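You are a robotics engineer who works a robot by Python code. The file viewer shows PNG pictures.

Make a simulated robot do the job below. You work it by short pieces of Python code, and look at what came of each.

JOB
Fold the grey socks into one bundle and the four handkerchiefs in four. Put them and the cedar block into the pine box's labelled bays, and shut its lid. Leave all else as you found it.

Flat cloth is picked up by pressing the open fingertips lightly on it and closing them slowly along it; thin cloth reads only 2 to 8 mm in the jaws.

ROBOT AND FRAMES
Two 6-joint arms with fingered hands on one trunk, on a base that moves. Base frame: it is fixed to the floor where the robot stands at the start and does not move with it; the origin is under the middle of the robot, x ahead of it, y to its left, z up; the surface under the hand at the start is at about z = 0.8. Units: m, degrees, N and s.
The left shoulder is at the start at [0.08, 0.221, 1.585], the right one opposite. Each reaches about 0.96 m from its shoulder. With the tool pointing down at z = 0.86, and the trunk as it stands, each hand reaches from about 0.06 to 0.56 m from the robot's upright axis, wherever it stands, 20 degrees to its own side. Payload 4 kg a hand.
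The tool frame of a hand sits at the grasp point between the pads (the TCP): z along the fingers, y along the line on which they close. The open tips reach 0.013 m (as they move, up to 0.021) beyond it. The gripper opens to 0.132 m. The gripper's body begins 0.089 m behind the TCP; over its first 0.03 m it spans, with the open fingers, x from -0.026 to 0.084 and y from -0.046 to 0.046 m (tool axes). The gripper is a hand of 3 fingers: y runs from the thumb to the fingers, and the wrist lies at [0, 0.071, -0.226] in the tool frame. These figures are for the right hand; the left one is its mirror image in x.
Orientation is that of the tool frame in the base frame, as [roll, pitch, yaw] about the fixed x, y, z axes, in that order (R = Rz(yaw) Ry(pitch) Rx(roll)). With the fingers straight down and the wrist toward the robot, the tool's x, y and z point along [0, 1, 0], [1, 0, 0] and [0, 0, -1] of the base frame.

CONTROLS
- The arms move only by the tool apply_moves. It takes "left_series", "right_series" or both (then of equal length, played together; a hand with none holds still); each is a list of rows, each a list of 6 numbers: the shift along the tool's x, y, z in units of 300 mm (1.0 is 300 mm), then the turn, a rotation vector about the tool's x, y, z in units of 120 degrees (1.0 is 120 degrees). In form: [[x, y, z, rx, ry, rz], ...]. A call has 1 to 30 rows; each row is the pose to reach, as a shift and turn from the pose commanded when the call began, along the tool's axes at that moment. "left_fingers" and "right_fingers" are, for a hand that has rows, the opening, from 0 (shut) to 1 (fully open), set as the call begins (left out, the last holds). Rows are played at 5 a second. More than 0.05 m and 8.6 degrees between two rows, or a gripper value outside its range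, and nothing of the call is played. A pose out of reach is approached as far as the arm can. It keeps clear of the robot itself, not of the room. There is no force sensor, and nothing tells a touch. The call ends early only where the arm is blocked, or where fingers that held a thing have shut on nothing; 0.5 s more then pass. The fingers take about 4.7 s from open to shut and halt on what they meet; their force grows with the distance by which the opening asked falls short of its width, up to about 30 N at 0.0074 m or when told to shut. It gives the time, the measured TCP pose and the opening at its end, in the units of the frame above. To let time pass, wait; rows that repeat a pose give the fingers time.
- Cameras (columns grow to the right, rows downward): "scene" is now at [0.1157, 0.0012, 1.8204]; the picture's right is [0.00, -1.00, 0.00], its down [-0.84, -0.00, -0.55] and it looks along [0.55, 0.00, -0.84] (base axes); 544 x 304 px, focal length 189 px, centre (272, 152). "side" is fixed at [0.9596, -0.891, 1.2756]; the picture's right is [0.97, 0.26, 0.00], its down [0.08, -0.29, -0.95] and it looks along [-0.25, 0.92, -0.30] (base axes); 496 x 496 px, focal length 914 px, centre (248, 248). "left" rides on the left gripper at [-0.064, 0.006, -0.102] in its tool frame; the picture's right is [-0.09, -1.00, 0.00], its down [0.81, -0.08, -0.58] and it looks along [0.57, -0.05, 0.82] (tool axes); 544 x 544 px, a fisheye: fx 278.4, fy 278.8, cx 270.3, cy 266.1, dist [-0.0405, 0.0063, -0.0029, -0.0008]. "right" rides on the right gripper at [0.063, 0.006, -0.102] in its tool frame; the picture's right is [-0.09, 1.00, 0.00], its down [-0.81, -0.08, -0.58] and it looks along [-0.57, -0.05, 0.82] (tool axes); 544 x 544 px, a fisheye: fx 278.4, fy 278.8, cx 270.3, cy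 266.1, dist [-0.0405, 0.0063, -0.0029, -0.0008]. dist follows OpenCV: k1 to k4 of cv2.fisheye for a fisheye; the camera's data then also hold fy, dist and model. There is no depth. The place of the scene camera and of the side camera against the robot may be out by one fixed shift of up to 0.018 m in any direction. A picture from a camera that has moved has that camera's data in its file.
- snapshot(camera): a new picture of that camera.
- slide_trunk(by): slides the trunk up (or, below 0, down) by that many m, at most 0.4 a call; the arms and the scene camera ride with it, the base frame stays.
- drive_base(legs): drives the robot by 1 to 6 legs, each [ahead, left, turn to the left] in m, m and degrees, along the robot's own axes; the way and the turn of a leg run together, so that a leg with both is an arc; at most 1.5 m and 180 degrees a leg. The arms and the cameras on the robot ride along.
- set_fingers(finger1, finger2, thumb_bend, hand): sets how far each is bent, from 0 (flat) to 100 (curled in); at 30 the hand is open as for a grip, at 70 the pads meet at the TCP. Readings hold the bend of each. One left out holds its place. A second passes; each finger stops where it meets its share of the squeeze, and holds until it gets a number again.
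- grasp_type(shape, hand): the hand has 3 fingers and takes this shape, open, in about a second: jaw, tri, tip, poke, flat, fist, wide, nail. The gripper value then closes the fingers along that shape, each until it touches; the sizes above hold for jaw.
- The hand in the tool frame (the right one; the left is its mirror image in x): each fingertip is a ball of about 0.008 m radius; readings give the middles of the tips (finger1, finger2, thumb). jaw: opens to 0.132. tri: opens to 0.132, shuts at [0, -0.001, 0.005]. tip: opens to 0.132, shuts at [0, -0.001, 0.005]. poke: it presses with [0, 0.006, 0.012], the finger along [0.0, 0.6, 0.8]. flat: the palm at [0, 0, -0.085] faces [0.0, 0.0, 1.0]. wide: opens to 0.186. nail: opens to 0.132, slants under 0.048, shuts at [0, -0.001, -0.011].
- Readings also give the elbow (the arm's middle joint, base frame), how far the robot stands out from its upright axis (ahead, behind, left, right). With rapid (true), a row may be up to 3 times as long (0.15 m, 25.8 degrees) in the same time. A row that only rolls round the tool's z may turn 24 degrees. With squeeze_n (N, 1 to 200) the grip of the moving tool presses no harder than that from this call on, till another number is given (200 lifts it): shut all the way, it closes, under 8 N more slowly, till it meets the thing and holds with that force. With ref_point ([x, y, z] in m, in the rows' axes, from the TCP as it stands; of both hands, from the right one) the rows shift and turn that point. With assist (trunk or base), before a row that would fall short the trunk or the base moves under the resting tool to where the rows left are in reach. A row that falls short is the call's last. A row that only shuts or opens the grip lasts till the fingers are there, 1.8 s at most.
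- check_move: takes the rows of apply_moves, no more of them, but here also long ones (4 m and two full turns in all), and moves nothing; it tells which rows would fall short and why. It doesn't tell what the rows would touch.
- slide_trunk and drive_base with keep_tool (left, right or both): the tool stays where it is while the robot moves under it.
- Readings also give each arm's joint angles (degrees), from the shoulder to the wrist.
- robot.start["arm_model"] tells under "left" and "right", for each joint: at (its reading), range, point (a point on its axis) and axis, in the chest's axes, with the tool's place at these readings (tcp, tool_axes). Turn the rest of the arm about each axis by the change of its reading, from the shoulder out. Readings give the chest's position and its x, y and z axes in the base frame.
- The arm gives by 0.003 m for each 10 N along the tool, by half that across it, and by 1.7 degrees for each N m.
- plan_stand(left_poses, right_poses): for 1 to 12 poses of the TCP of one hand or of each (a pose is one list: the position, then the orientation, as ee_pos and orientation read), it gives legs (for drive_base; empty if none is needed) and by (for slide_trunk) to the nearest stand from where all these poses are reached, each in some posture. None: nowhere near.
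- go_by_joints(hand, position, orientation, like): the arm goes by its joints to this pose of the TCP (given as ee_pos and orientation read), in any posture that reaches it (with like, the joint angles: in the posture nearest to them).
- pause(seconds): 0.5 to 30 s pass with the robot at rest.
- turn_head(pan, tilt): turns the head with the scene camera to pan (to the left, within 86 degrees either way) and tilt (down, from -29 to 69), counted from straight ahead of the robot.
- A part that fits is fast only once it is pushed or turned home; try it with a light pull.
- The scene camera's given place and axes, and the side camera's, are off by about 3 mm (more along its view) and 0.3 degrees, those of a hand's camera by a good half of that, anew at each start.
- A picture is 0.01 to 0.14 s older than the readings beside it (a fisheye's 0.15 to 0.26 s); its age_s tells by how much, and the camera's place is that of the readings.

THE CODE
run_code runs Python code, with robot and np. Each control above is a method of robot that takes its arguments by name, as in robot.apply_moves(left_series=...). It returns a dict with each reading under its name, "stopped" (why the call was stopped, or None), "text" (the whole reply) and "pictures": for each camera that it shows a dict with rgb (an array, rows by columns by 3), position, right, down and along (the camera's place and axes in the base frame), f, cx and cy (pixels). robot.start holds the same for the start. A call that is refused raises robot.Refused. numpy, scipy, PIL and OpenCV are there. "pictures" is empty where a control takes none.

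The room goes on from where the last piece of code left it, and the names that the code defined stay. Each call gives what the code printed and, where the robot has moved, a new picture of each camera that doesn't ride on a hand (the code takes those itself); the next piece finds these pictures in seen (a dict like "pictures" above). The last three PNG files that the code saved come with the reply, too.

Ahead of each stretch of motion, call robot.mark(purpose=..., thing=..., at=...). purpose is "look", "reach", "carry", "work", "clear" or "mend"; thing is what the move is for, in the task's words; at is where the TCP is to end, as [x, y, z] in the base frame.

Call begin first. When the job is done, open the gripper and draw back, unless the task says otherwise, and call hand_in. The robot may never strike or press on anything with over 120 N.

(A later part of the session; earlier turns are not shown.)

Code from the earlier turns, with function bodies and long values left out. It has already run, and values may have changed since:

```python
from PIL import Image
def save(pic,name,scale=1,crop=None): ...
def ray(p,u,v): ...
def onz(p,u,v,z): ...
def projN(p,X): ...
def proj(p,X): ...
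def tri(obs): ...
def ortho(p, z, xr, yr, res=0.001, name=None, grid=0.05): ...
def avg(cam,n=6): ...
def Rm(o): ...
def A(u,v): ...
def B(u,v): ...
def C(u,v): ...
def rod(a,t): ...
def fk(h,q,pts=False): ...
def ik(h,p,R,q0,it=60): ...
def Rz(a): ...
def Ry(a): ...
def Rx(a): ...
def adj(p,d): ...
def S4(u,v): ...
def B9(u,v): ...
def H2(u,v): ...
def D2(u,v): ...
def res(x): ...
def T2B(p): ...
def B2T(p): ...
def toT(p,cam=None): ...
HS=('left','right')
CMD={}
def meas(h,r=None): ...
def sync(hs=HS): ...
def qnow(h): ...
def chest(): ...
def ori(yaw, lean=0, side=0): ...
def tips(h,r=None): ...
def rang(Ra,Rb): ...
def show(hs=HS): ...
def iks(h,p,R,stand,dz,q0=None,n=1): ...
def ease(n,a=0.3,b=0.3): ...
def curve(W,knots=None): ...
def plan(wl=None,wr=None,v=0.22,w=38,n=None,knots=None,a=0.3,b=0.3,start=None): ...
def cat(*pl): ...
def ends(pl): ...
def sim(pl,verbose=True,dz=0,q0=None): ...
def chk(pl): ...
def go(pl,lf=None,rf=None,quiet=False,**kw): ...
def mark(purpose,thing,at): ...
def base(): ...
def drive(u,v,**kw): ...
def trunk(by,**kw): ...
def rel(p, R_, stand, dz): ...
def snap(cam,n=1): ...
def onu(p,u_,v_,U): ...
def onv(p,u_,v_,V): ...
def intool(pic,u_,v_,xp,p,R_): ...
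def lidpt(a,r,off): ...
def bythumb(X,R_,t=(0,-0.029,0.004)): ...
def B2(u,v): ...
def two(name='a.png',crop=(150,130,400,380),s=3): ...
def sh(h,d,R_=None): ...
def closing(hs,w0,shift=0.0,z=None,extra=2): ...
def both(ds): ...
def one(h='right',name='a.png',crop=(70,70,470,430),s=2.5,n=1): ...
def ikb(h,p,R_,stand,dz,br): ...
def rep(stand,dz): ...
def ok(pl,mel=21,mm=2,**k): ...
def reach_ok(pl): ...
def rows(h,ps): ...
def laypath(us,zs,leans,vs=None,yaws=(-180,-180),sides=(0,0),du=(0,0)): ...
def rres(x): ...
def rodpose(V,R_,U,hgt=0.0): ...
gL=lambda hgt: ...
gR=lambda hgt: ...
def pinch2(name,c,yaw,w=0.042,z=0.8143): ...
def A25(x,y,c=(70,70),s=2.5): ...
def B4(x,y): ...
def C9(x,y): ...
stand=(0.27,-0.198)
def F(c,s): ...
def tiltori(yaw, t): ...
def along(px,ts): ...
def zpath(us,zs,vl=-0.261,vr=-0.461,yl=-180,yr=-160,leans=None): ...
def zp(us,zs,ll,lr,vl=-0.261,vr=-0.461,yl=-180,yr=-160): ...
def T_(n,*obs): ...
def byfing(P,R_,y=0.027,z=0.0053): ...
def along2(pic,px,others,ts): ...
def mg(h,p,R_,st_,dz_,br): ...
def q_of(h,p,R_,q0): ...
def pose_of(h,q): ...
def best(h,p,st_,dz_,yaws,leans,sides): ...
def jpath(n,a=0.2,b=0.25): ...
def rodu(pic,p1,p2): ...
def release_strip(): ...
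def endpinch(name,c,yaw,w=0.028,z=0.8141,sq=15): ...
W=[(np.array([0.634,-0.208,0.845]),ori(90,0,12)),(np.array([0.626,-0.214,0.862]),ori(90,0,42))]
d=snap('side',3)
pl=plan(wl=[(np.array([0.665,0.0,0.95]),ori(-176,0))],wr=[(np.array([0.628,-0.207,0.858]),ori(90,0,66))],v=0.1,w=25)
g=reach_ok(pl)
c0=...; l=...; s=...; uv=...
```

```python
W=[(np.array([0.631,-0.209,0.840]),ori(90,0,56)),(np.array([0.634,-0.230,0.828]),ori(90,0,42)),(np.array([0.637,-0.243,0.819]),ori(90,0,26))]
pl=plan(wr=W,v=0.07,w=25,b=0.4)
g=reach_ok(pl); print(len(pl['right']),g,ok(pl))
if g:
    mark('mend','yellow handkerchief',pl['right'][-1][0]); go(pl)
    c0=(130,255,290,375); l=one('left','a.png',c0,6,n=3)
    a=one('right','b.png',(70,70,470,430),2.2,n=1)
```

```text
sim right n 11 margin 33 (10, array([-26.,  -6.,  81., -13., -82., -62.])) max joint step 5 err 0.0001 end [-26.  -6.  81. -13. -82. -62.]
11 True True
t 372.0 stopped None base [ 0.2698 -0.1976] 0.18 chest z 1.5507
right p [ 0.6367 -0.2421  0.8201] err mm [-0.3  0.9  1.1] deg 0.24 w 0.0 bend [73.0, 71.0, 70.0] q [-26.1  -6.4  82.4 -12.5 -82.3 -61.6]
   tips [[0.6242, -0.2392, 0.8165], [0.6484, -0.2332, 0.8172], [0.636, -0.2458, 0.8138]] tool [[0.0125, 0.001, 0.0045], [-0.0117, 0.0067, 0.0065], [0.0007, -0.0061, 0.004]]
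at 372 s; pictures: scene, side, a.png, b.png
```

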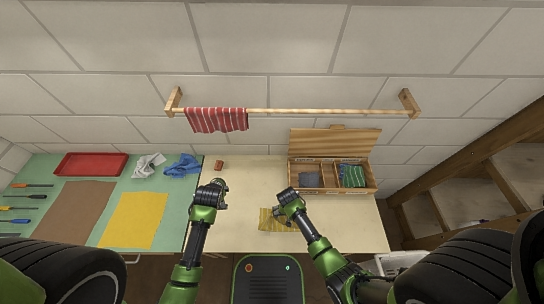

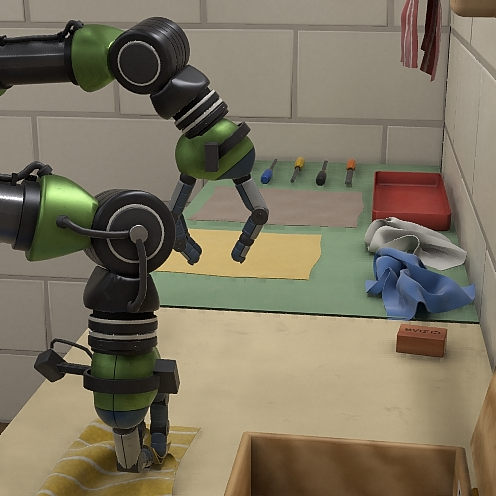

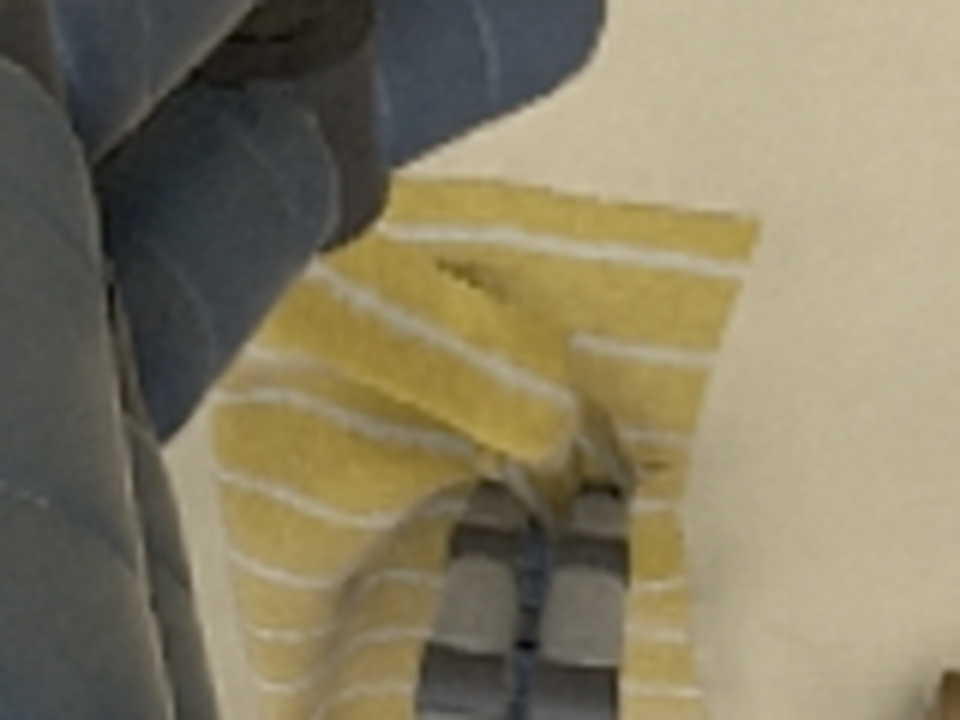

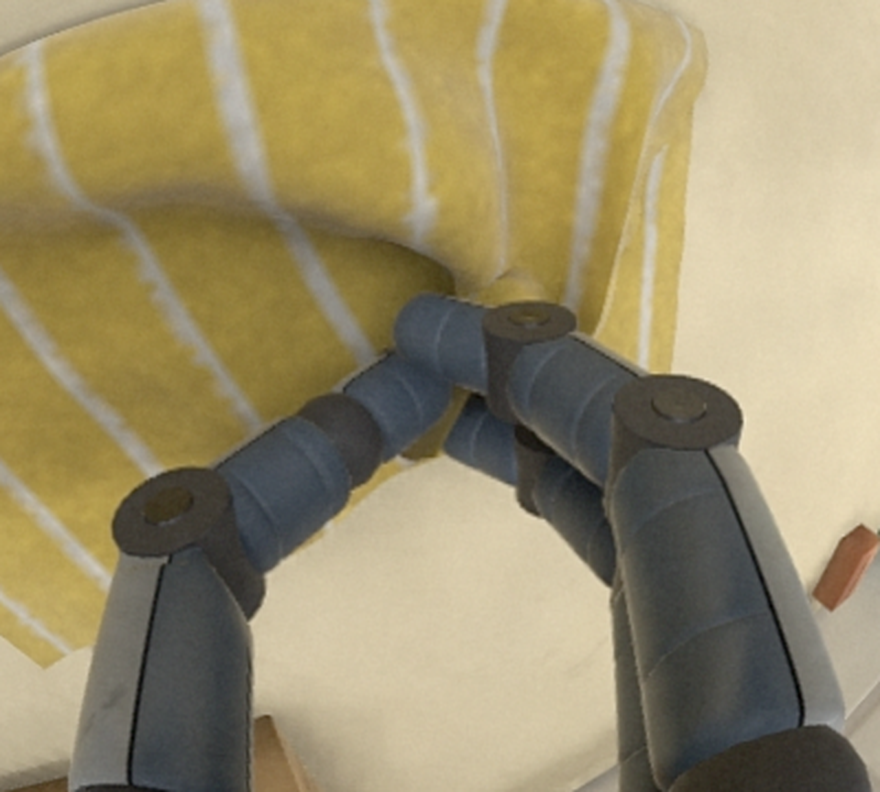

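```python
W=[(np.array([0.646,-0.218,0.8195]),ori(90,0,22)),(np.array([0.652,-0.192,0.8195]),ori(90,0,16))]
pl=plan(wr=W,v=0.06,w=25,b=0.4)
assert reach_ok(pl)
mark('mend','yellow handkerchief',pl['right'][-1][0]); go(pl,quiet=True)
c0=(130,245,310,375); l=one('left','c.png',c0,5.5,n=2)
p0,R0=CMD['right']
ps=[(p0+R0[:,1]*0.012*min(i/6,1)+[0,0,0.001],R0) for i in range(1,7)]
p2=plan(wr=[(p0+np.array([0,0.012,0.025]),ori(90,0,12)),(np.array([0.61,-0.195,0.865]),ori(90,0,4))],start={'right':ps[-1]},v=0.1)
pl=cat({'right':ps},p2); assert reach_ok(pl)
go(pl,rf=0.038)
l=one('left','a.png',c0,5.5,n=3)
a=one('right','b.png',(70,70,470,430),2.2,n=1)
```

```text
t 376.9 stopped None base [ 0.2698 -0.1976] 0.18 chest z 1.5507
right p [ 0.6104 -0.1942  0.8662] err mm [0.4 0.8 1.2] deg 0.28 w 0.0372 bend [59.0, 58.0, 59.0] q [ -47.1    1.1   81.8  -25.  -108.9  -45.5]
   tips [[0.5989, -0.1668, 0.863], [0.6225, -0.1667, 0.862], [0.6108, -0.2207, 0.8603]] tool [[0.0115, 0.0271, 0.0052], [-0.0121, 0.0271, 0.0062], [-0.0004, -0.0269, 0.0039]]
at 377 s; pictures: scene, side, c.png, a.png, b.png
```

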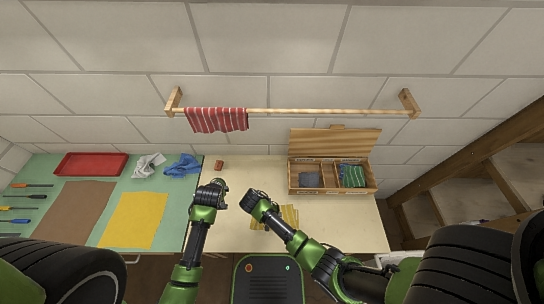

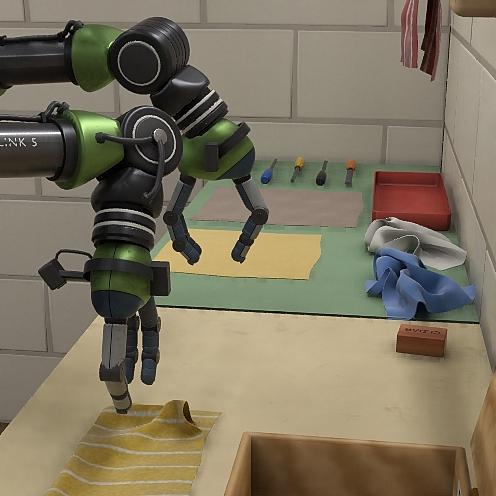

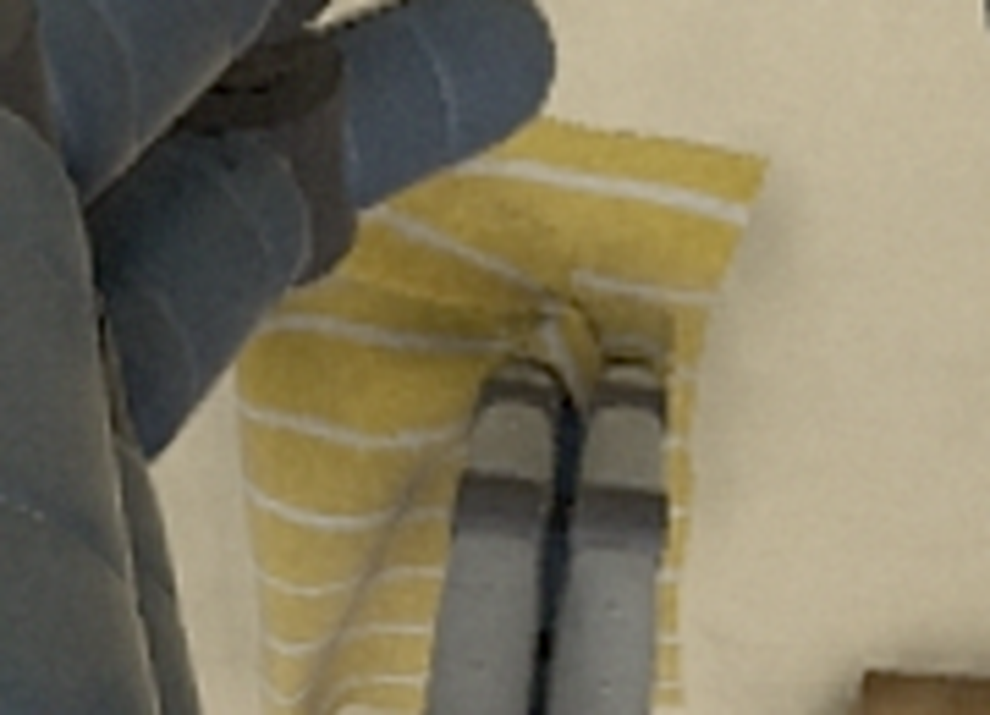

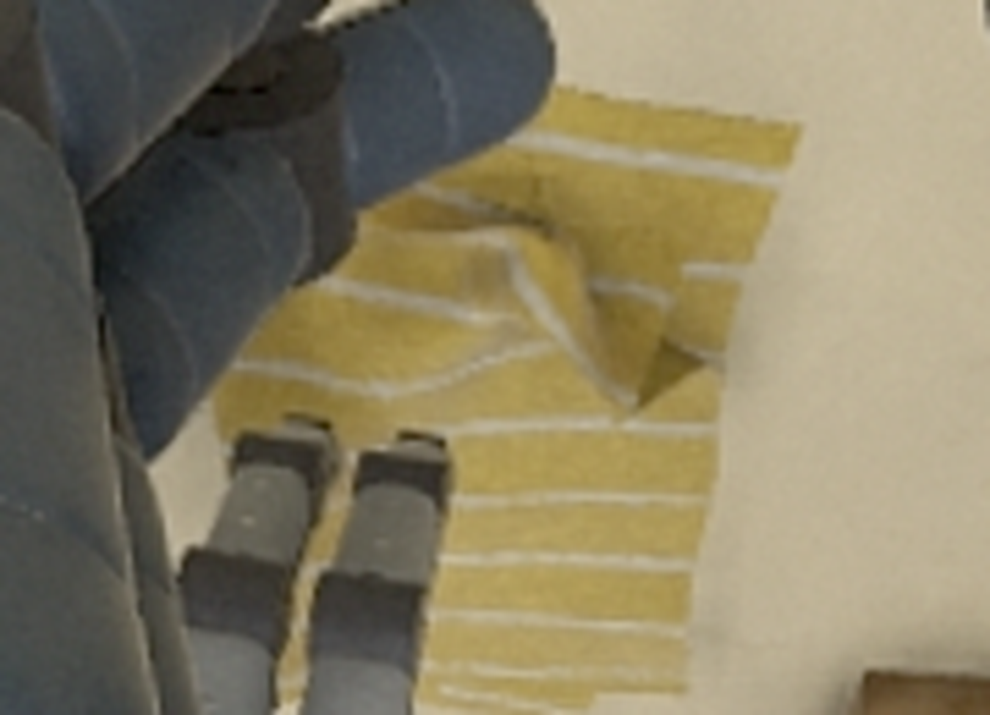

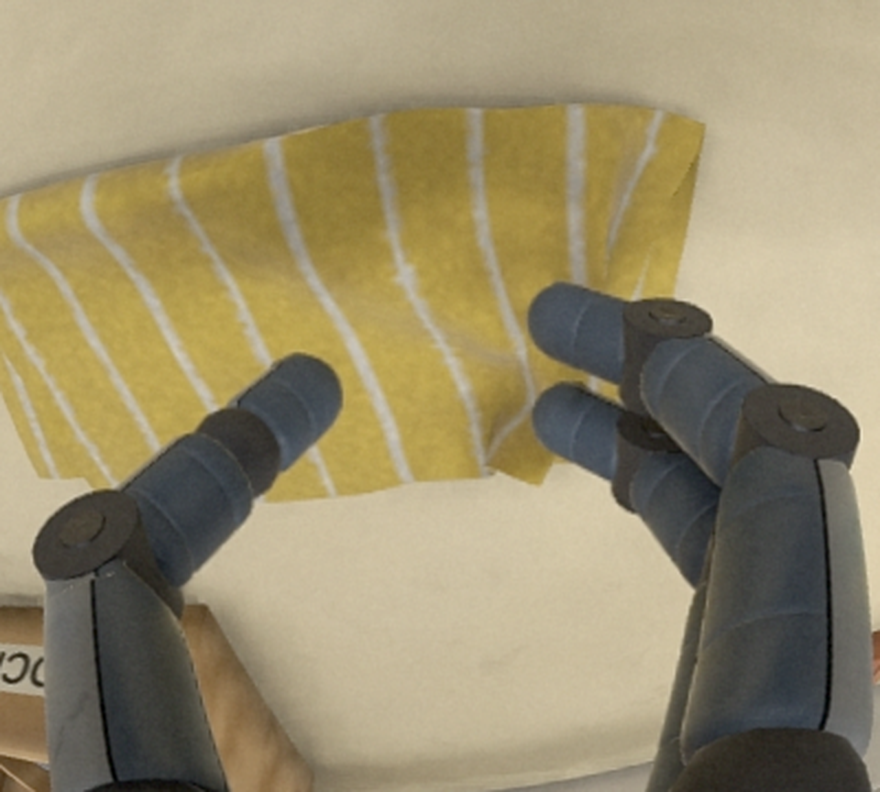

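```python
a=snap('right',3); s=snap('scene',5)
im1=ortho(a,0.805,(0.52,0.72),(-0.39,-0.09),0.00035); im2=ortho(s,0.805,(0.52,0.72),(-0.39,-0.09),0.00035)
Image.fromarray(np.vstack([im1,im2])).save('b.png')
fl=F(c0[:2],5.5)
print(onz(l,*fl(801,125),0.802).round(3),onz(l,*fl(688,690),0.802).round(3))
```

```text
[ 0.688 -0.111  0.802] [ 0.692 -0.316  0.802]
at 377 s; pictures: b.png
```

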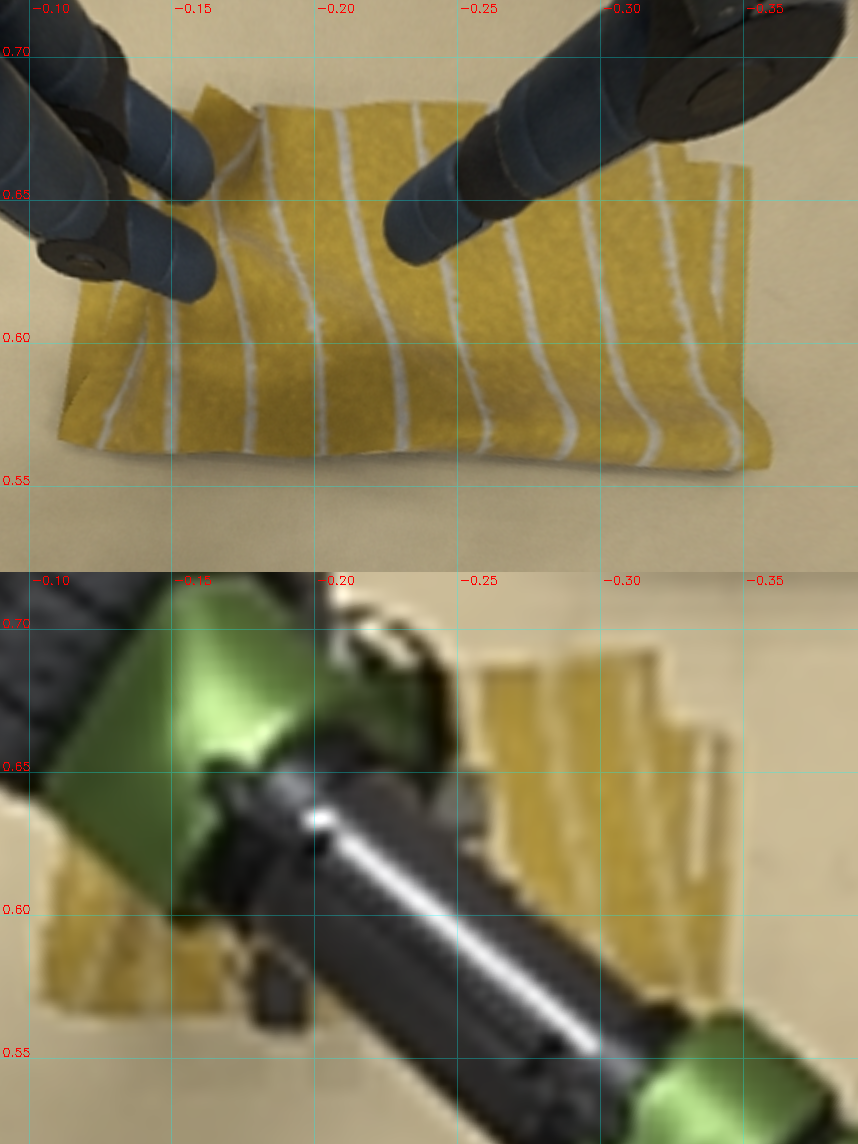

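```python
Rl=ori(-90,0,-25)
pin=np.array([0.668,-0.120,0.8088]); pL=pin-Rl@np.array([0,-0.0065,0.004])
bis=np.array([-0.81,0.59]); cr=np.array([0.690,-0.321])+bis*0.034; Rr=ori(144)
print(pL,cr)
pl=plan(wl=[(np.array([0.668,-0.06,0.90]),ori(-135,0,-14)),(pL+[0,0.003,0.025],Rl),(pL,Rl)],
        wr=[(np.array([0.645,-0.27,0.865]),ori(120,0,2)),(np.array([cr[0],cr[1],0.838]),Rr),(np.array([cr[0],cr[1],0.8132]),Rr)],v=0.12,w=38,b=0.45,knots=[0,0.45,0.85,1])
g=reach_ok(pl); print(len(pl['left']),g,ok(pl))
if g:
    mark('mend','yellow handkerchief',pl['right'][-1][0]); go(pl,lf=0.0,rf=0.034,squeeze_n=10)
    a,b=two('a.png',(110,90,430,400),2.3)
```

```text
[ 0.668      -0.12420053  0.81517225] [ 0.66246 -0.30094]
sim left n 28 margin 5 (0, array([  -6.,  -20.,  115.,   -8.,  -55., -167.])) max joint step 7 err 0.0001 end [-20.  -3.  78. -14. -80. -67.]
sim right n 28 margin 7 (0, array([ -47.,    2.,   81.,  -25., -108.,  -46.])) max joint step 4 err 0.0001 end [-32.  -8.  81. -42. -63. -96.]
28 True True
t 382.9 stopped None base [ 0.2698 -0.1976] 0.18 chest z 1.5507
left p [ 0.6679 -0.1234  0.8157] err mm [-0.1  0.8  0.5] deg 0.26 w 0.0 bend [71.0, 71.0, 70.0] q [-20.   -3.4  78.6 -14.4 -80.6 -67.2]
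   tips [[0.6565, -0.1312, 0.8145], [0.6792, -0.1301, 0.8137], [0.6677, -0.1207, 0.8106]] tool [[-0.0114, 0.0066, 0.0044], [0.0113, 0.0051, 0.0046], [-0.0003, -0.0046, 0.0035]]
right p [ 0.6624 -0.3002  0.8152] err mm [-0.1  0.7  2. ] deg 0.32 w 0.0348 bend [60.0, 60.0, 59.0] q [-32.1  -8.5  82.1 -41.9 -63.3 -95.5]
   tips [[0.6346, -0.2949, 0.8108], [0.6495, -0.2754, 0.8102], [0.6834, -0.3156, 0.8106]] tool [[0.0121, 0.0256, 0.0043], [-0.0124, 0.025, 0.0051], [0.0001, -0.026, 0.0046]]
at 383 s; pictures: scene, side, a.png
```

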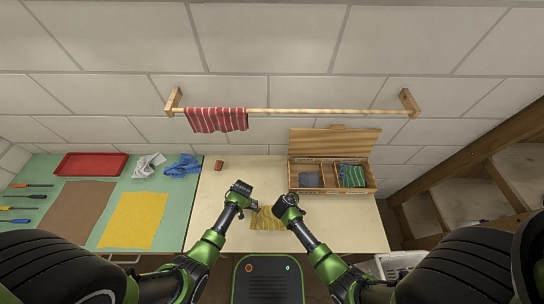

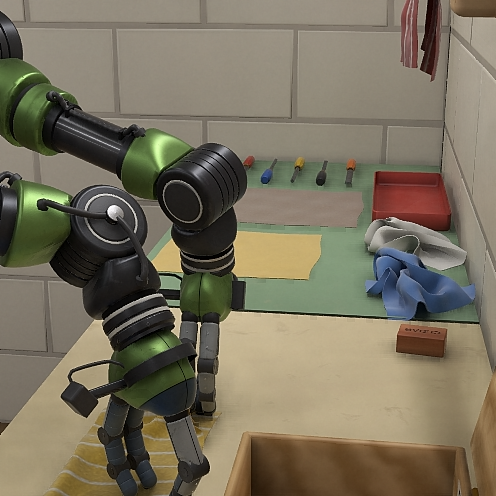

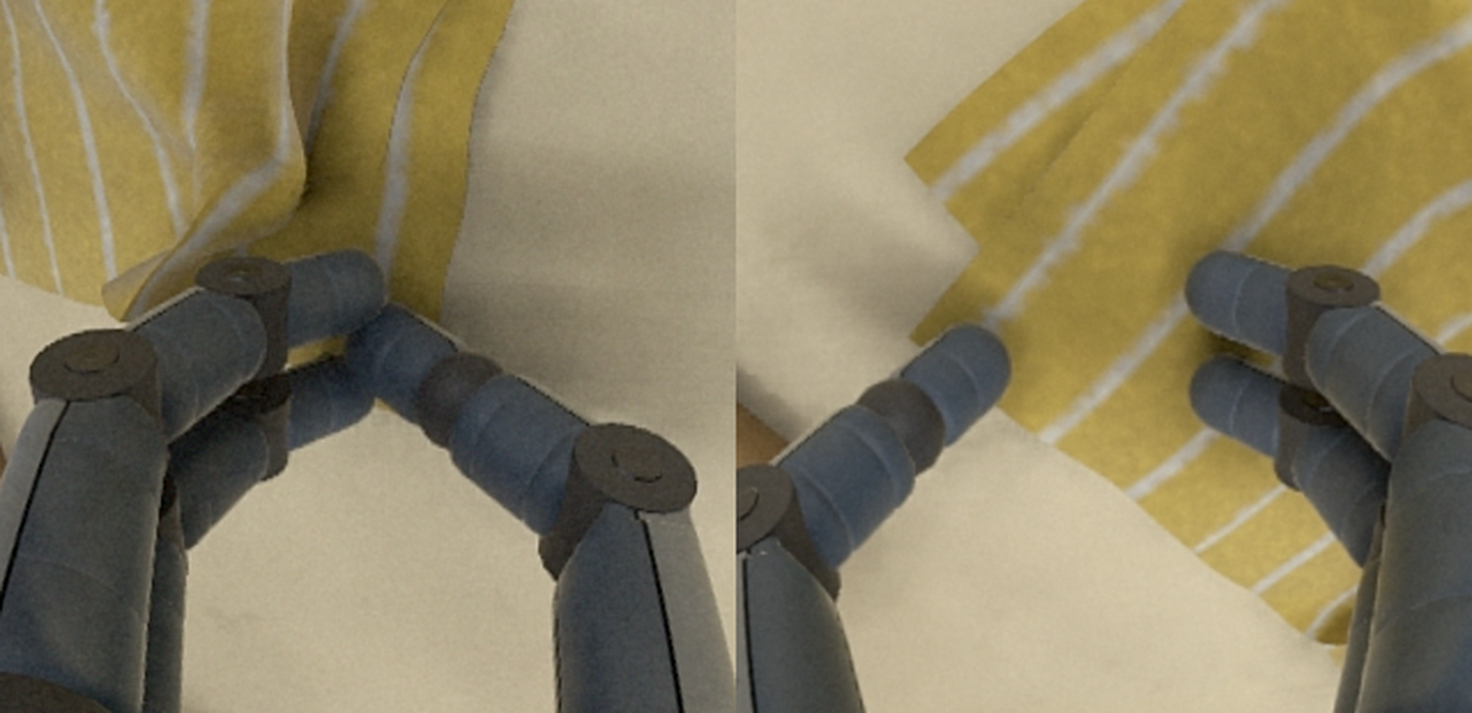

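```python
pc=closing(['right'],0.034,0.016,extra=1); n=len(pc['right'])
pl0,Rl0=CMD['left']; pc['left']=[(pl0+np.array([0,0,-0.0025])*min((i+1)/2,1),Rl0) for i in range(n)]
mark('mend','yellow handkerchief',pc['right'][-1][0]); go(pc,rf=0,squeeze_n=10)
p0,R0=CMD['right']; print(p0)
W=[(p0+np.array([-0.008,-0.002,0.025]),ori(142)),(np.array([0.603,-0.312,0.858]),ori(136))]
pl=plan(wr=W,v=0.08,b=0.4); assert reach_ok(pl)
go(pl)
a,b=two('a.png',(90,50,450,400),2.1)
s=snap('scene',5); ortho(s,0.805,(0.52,0.72),(-0.39,-0.09),0.00035,'b.png');
```

```text
t 385.1 stopped None base [ 0.2698 -0.1976] 0.18 chest z 1.5507
left p [ 0.6673 -0.1231  0.8135] err mm [-0.7  1.1  0.8] deg 0.24 w 0.0 bend [71.0, 71.0, 70.0] q [-20.   -3.2  78.1 -14.4 -80.3 -67.1]
   tips [[0.6559, -0.1309, 0.8123], [0.6786, -0.1297, 0.8115], [0.6673, -0.1232, 0.81]] tool [[-0.0114, 0.0066, 0.0044], [0.0113, 0.0051, 0.0046], [0.0, -0.0014, 0.0032]]
right p [ 0.6494 -0.2897  0.816 ] err mm [-0.1  1.8  2.8] deg 0.34 w 0.0 bend [71.0, 71.0, 70.0] q [-35.2  -9.2  82.9 -42.1 -65.3 -93.1]
   tips [[0.638, -0.2959, 0.8093], [0.6523, -0.2764, 0.8102], [0.6575, -0.296, 0.8108]] tool [[0.0118, 0.0056, 0.0066], [-0.0124, 0.0055, 0.0059], [0.0004, -0.0102, 0.0052]]
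[ 0.64951573 -0.29153544  0.8132    ]
t 387.4 stopped None base [ 0.2698 -0.1976] 0.18 chest z 1.5507
right p [ 0.6027 -0.3114  0.8585] err mm [-0.3  0.6  0.5] deg 0.49 w 0.0 bend [71.0, 71.0, 70.0] q [-37.7 -17.4  97.4 -40.4 -76.8 -90.1]
   tips [[0.5912, -0.3167, 0.8539], [0.6079, -0.2998, 0.8543], [0.609, -0.3162, 0.854]] tool [[0.0118, 0.0046, 0.0046], [-0.012, 0.0042, 0.0042], [-0.0009, -0.0079, 0.0044]]
at 387 s; pictures: scene, side, a.png, b.png
```

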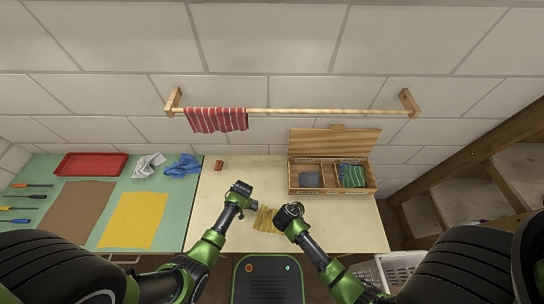

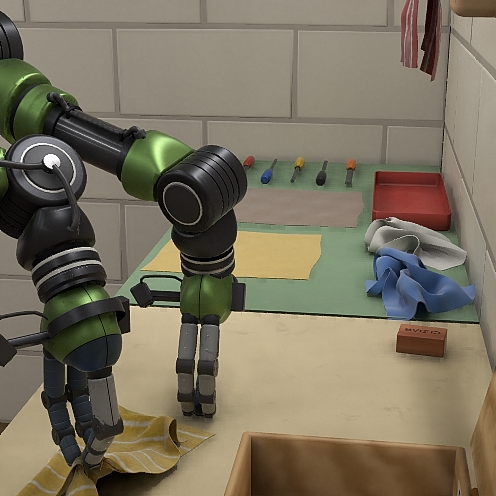

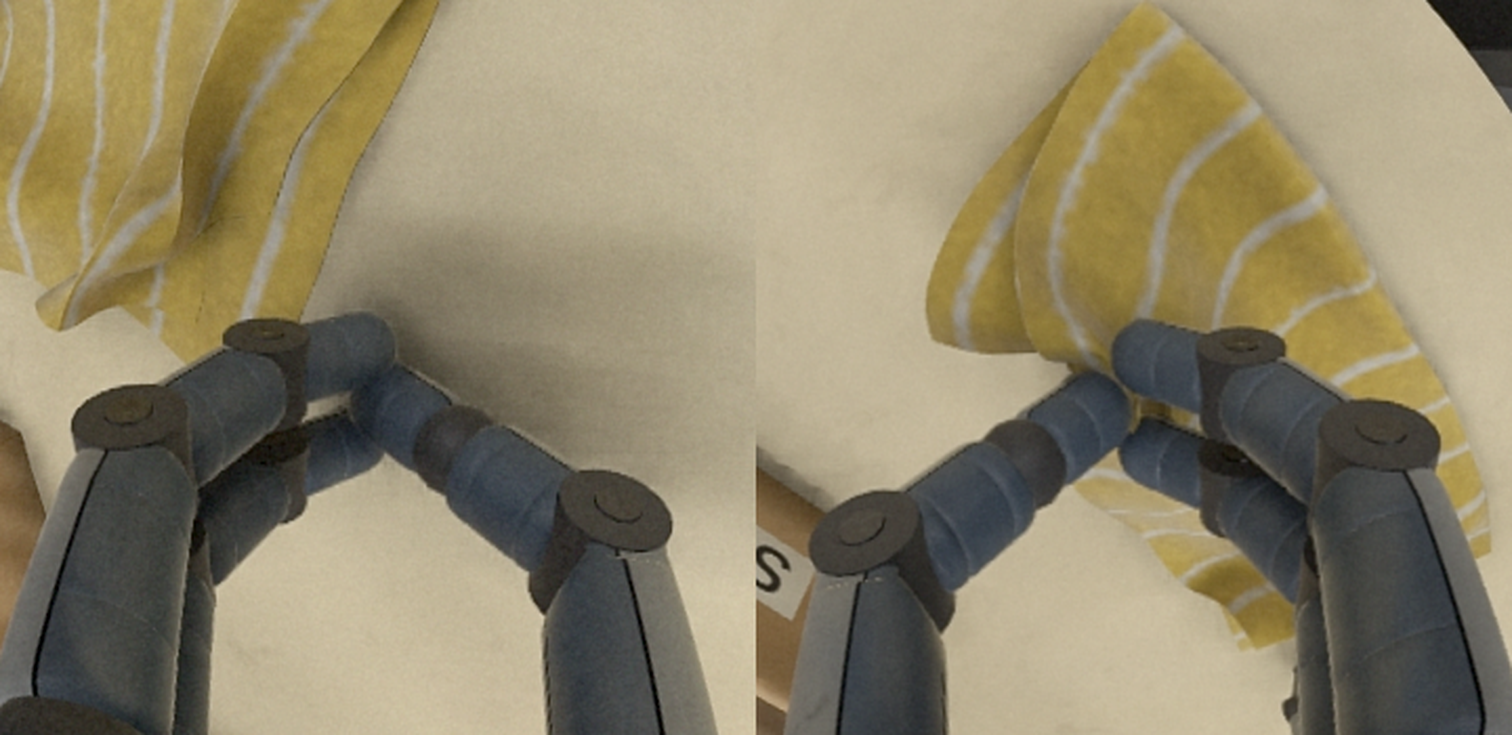

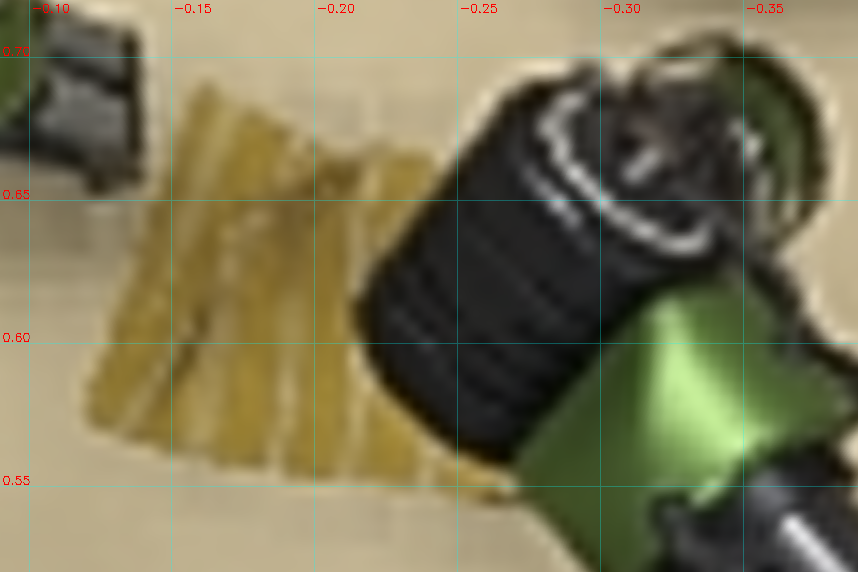

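```python
l=one('left','a.png',(60,20,280,250),4,n=4); fl=F((60,20),4)
d=snap('side',4); save(d,'b.png',8,(105,395,230,485)); fd=F((105,395),8)
```

```text
at 387 s; pictures: a.png, b.png
```

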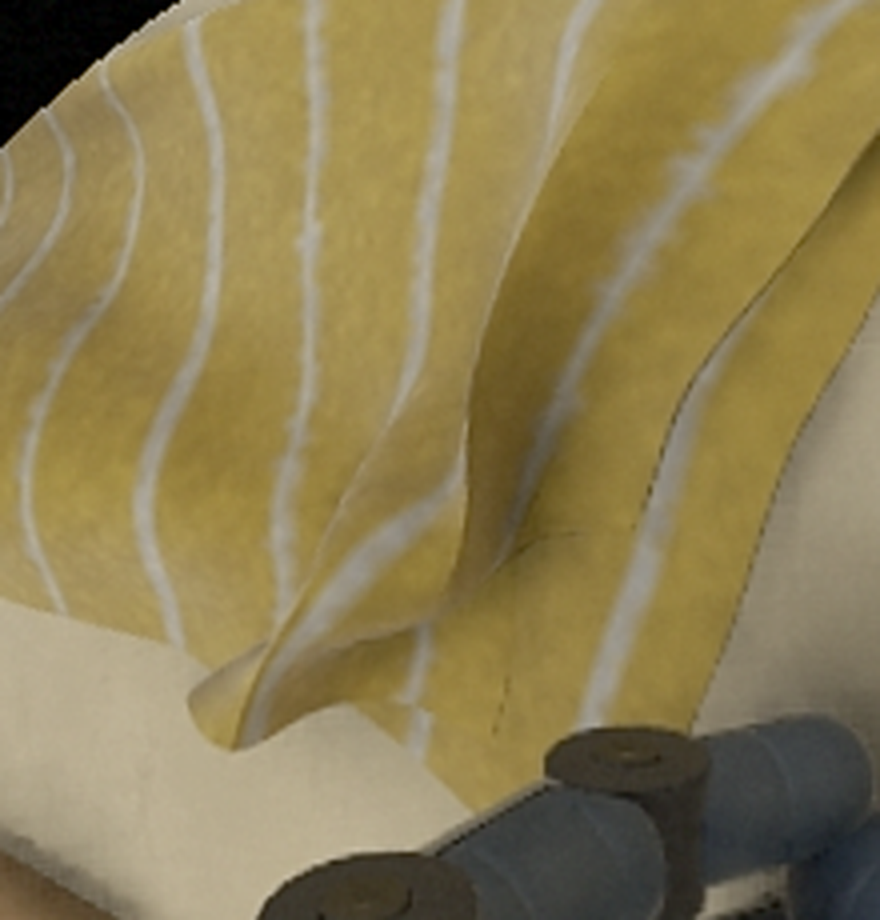

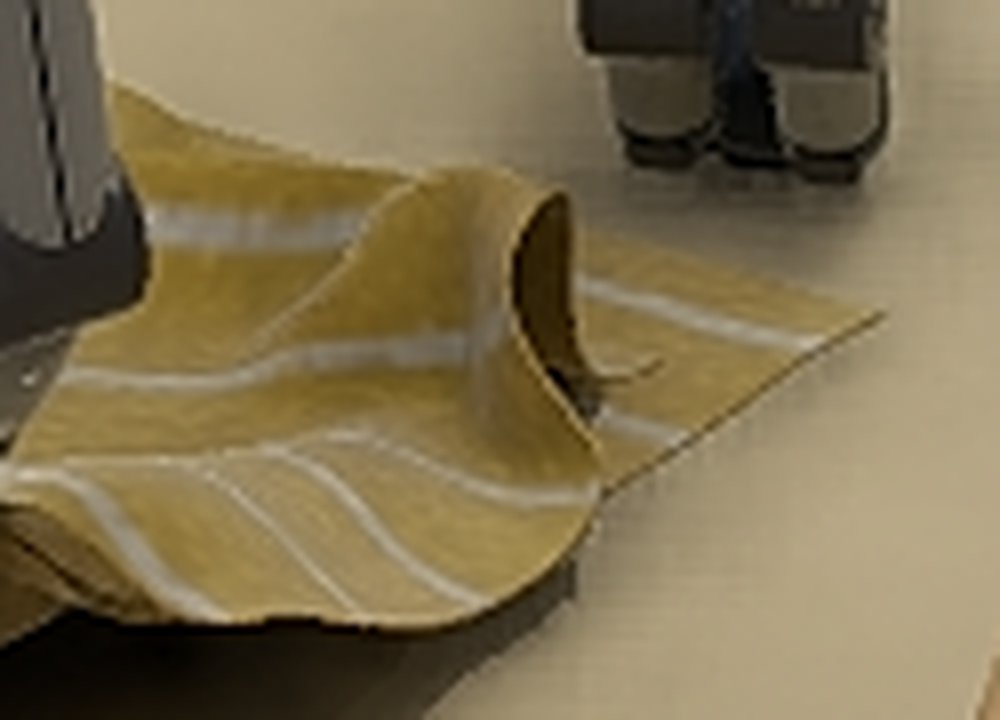

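```python
T_('hem apex',(l,*fl(215,742)),(d,*fd(556,192)))
T_('ridge in',(l,*fl(462,480)),(d,*fd(420,178)))
T_('BL',(l,*fl(560,880)),(d,*fd(886,315)))
T_('TL',(l,*fl(495,737)),(d,*fd(665,358)))
T_('s3 hem',(l,*fl(283,625)),(d,*fd(475,335)))
dz=-0.034
for p in [(0.66,-0.17,1.09),(0.66,-0.20,1.09)]:
    for yaw in (-110,-135,-160,-180): print(p,yaw,[(l_,sd,int(ikb('left',p,ori(yaw,l_,sd),stand,dz,-1)[0])) for l_ in (0,15) for sd in (0,-12)])
```

```text
hem apex [ 0.654 -0.199  0.837] [0.0007 0.0007]
ridge in [ 0.626 -0.168  0.821] [0.0032 0.0032]
BL [ 0.686 -0.17   0.804] [0.0049 0.0049]
TL [ 0.663 -0.18   0.804] [0.0011 0.0011]
s3 hem [ 0.644 -0.205  0.82 ] [0.0005 0.0005]
(0.66, -0.17, 1.09) -110 [(0, 0, -10), (0, -12, -6), (15, 0, -3), (15, -12, 1)]
(0.66, -0.17, 1.09) -135 [(0, 0, 3), (0, -12, 8), (15, 0, 11), (15, -12, 18)]
(0.66, -0.17, 1.09) -160 [(0, 0, 17), (0, -12, 18), (15, 0, 19), (15, -12, 15)]
(0.66, -0.17, 1.09) -180 [(0, 0, 19), (0, -12, 16), (15, 0, 17), (15, -12, 14)]
(0.66, -0.2, 1.09) -110 [(0, 0, -12), (0, -12, -8), (15, 0, -5), (15, -12, 0)]
(0.66, -0.2, 1.09) -135 [(0, 0, 1), (0, -12, 7), (15, 0, 9), (15, -12, 15)]
(0.66, -0.2, 1.09) -160 [(0, 0, 16), (0, -12, 20), (15, 0, 23), (15, -12, 18)]
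(0.66, -0.2, 1.09) -180 [(0, 0, 22), (0, -12, 18), (15, 0, 20), (15, -12, 16)]
at 387 s; pictures: none, as the robot has not moved
```

```python
pl=plan(wr=[(np.array([0.625,-0.315,0.824]),ori(138))],v=0.08); assert reach_ok(pl)
mark('mend','yellow handkerchief',pl['right'][-1][0]); go(pl,quiet=True)
p0,R0=CMD['right']; pL0,RL0=CMD['left']
hold={'right':[(p0+[0,0,0.001*i],R0) for i in range(1,4)],'left':[(pL0+[0,0,0.003*i],RL0) for i in range(1,4)]}
st={h:hold[h][-1] for h in HS}
p2=plan(wl=[(np.array([0.665,-0.125,0.85]),ori(-100,0,-22)),(np.array([0.652,-0.175,0.875]),ori(-135,0,-6))],
        wr=[(np.array([0.625,-0.325,0.865]),ori(138,0,6)),(np.array([0.60,-0.40,0.90]),ori(138,10,24))],start=st,v=0.14,knots=[0,0.35,1])
pl=cat(hold,p2); g=reach_ok(pl); print(g,ok(pl))
if g:
    go(pl,lf=0.022,rf=0.03)
    l=one('left','a.png',(110,70,430,340),3,n=3); fl=F((110,70),3)
    d=snap('side',4); save(d,'b.png',6,(70,385,240,496)); fd=F((70,385),6)
```

```text
sim left n 14 margin 32 (5, array([-21.,  -5.,  84., -17., -83., -71.])) max joint step 4 err 0.0000 end [-41.  -6.  90. -36. -80. -87.]
sim right n 14 margin 34 (13, array([   8.,  -32.,  112.,   -3.,  -42., -134.])) max joint step 9 err 0.0001 end [   8.  -32.  112.   -3.  -42. -134.]
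True True
t 393.5 stopped None base [ 0.2698 -0.1976] 0.18 chest z 1.5507
left p [ 0.6521 -0.1738  0.8754] err mm [0.1 1.2 0.4] deg 0.07 w 0.0207 bend [63.0, 63.0, 63.0] q [-41.5  -6.   90.8 -36.1 -80.4 -87.2]
   tips [[0.6303, -0.1787, 0.8701], [0.6478, -0.196, 0.8726], [0.666, -0.1595, 0.8694]] tool [[-0.0124, 0.0185, 0.0058], [0.0123, 0.0185, 0.0051], [-0.0007, -0.0203, 0.0045]]
right p [ 0.6008 -0.399   0.9006] err mm [0.8 1.  0.6] deg 0.12 w 0.0302 bend [61.0, 61.0, 61.0] q [   8.2  -32.4  112.    -2.8  -41.6 -134.1]
   tips [[0.5766, -0.3891, 0.8947], [0.5928, -0.3742, 0.9034], [0.6194, -0.4134, 0.8925]] tool [[0.0121, 0.0234, 0.005], [-0.0115, 0.0227, 0.006], [0.0002, -0.0244, 0.0048]]
at 393 s; pictures: scene, side, a.png, b.png
```

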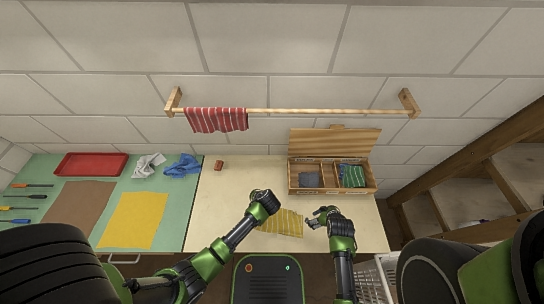

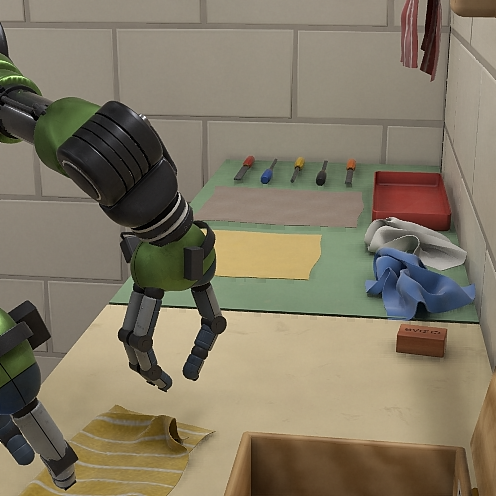

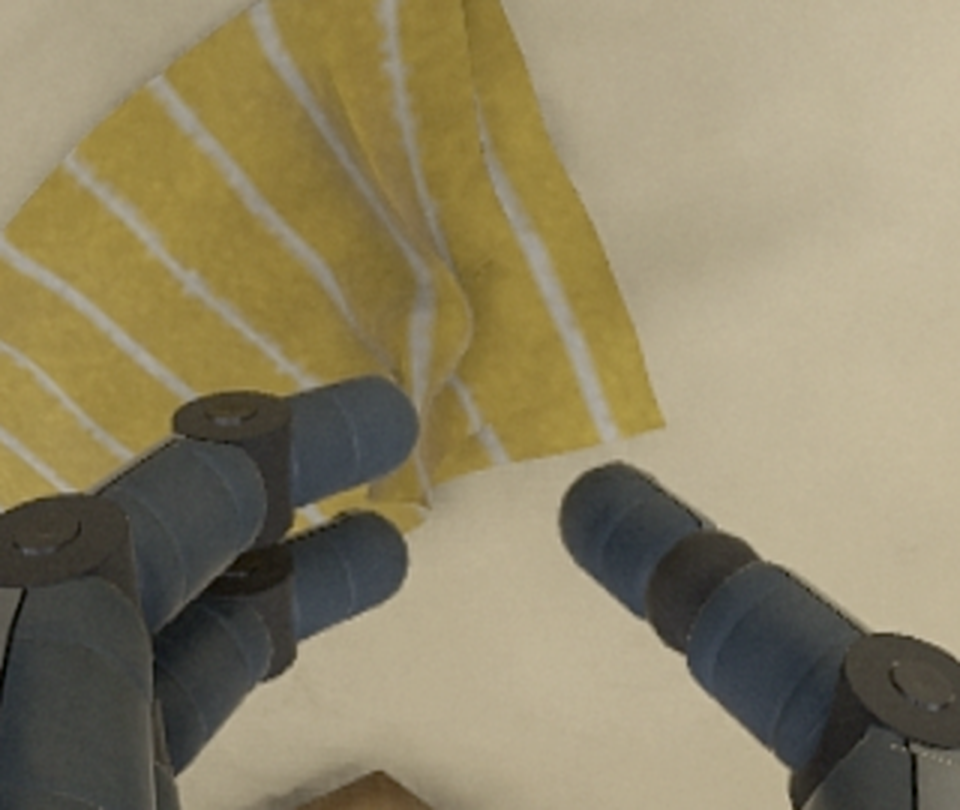

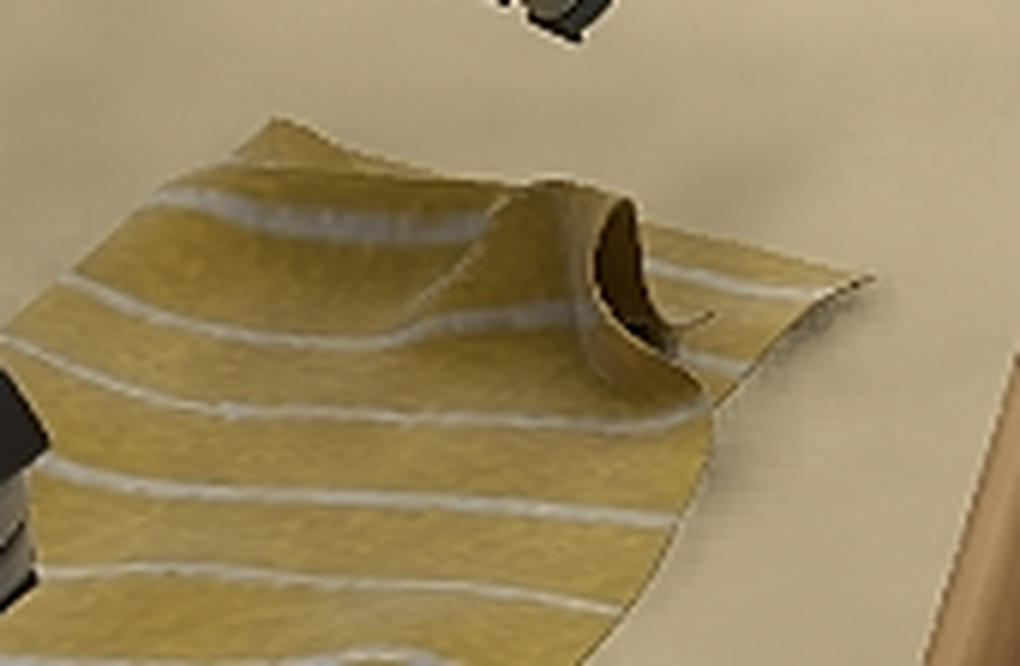

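```python
s=snap('scene',6); a=snap('right',3)
im1=ortho(a,0.805,(0.50,0.72),(-0.41,-0.09),0.00035); im2=ortho(s,0.805,(0.50,0.72),(-0.41,-0.09),0.00035)
Image.fromarray(np.vstack([im1,im2])).save('b.png')
T_('hem apex',(l,*fl(428,512)),(d,*fd(625,198)))
T_('ridge in',(l,*fl(428,275)),(d,*fd(505,197)))
T_('BL',(l,*fl(665,428)),(d,*fd(875,278)))
```

```text
hem apex [ 0.656 -0.197  0.838] [0.0018 0.0018]
ridge in [ 0.625 -0.17   0.821] [0.001 0.001]
BL [ 0.688 -0.157  0.803] [0.0006 0.0006]
at 393 s; pictures: b.png
```

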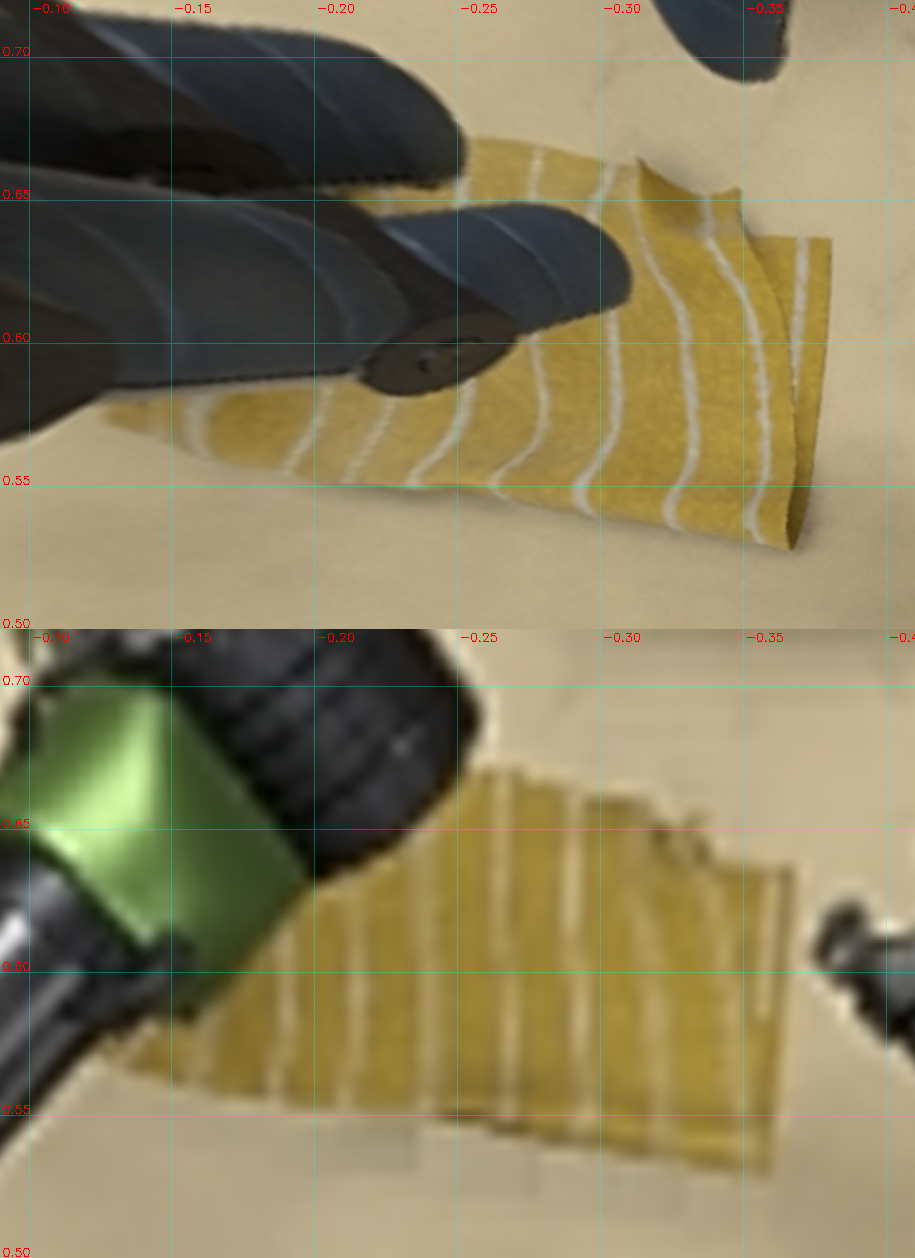

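```python
Rl=ori(-138)
pl=plan(wl=[(np.array([0.649,-0.187,0.85]),Rl),(np.array([0.648,-0.190,0.8265]),Rl)],v=0.08,b=0.5); assert reach_ok(pl)
mark('mend','yellow handkerchief',pl['left'][-1][0]); go(pl,quiet=True)
l=one('left','a.png',(130,110,430,380),3,n=1)
go(closing(['left'],0.021,0,extra=1),lf=0,squeeze_n=14)
pl=plan(wl=[(np.array([0.648,-0.192,0.875]),ori(-139))],v=0.1,b=0.2); assert reach_ok(pl); go(pl,quiet=True)
l=one('left','b.png',(130,80,430,380),3,n=1)
```

```text
t 397.2 stopped None base [ 0.2698 -0.1976] 0.18 chest z 1.5507
left p [ 0.6484 -0.1888  0.8268] err mm [0.4 1.2 0.3] deg 0.26 w 0.0 bend [70.0, 70.0, 70.0] q [-46.6  -0.4  75.8 -41.3 -78.  -81.6]
   tips [[0.6359, -0.1844, 0.8192], [0.6514, -0.2027, 0.8199], [0.6562, -0.1823, 0.8213]] tool [[-0.0116, 0.0064, 0.0076], [0.0124, 0.007, 0.0069], [0.0004, -0.0102, 0.0055]]
at 398 s; pictures: scene, side, a.png, b.png
```

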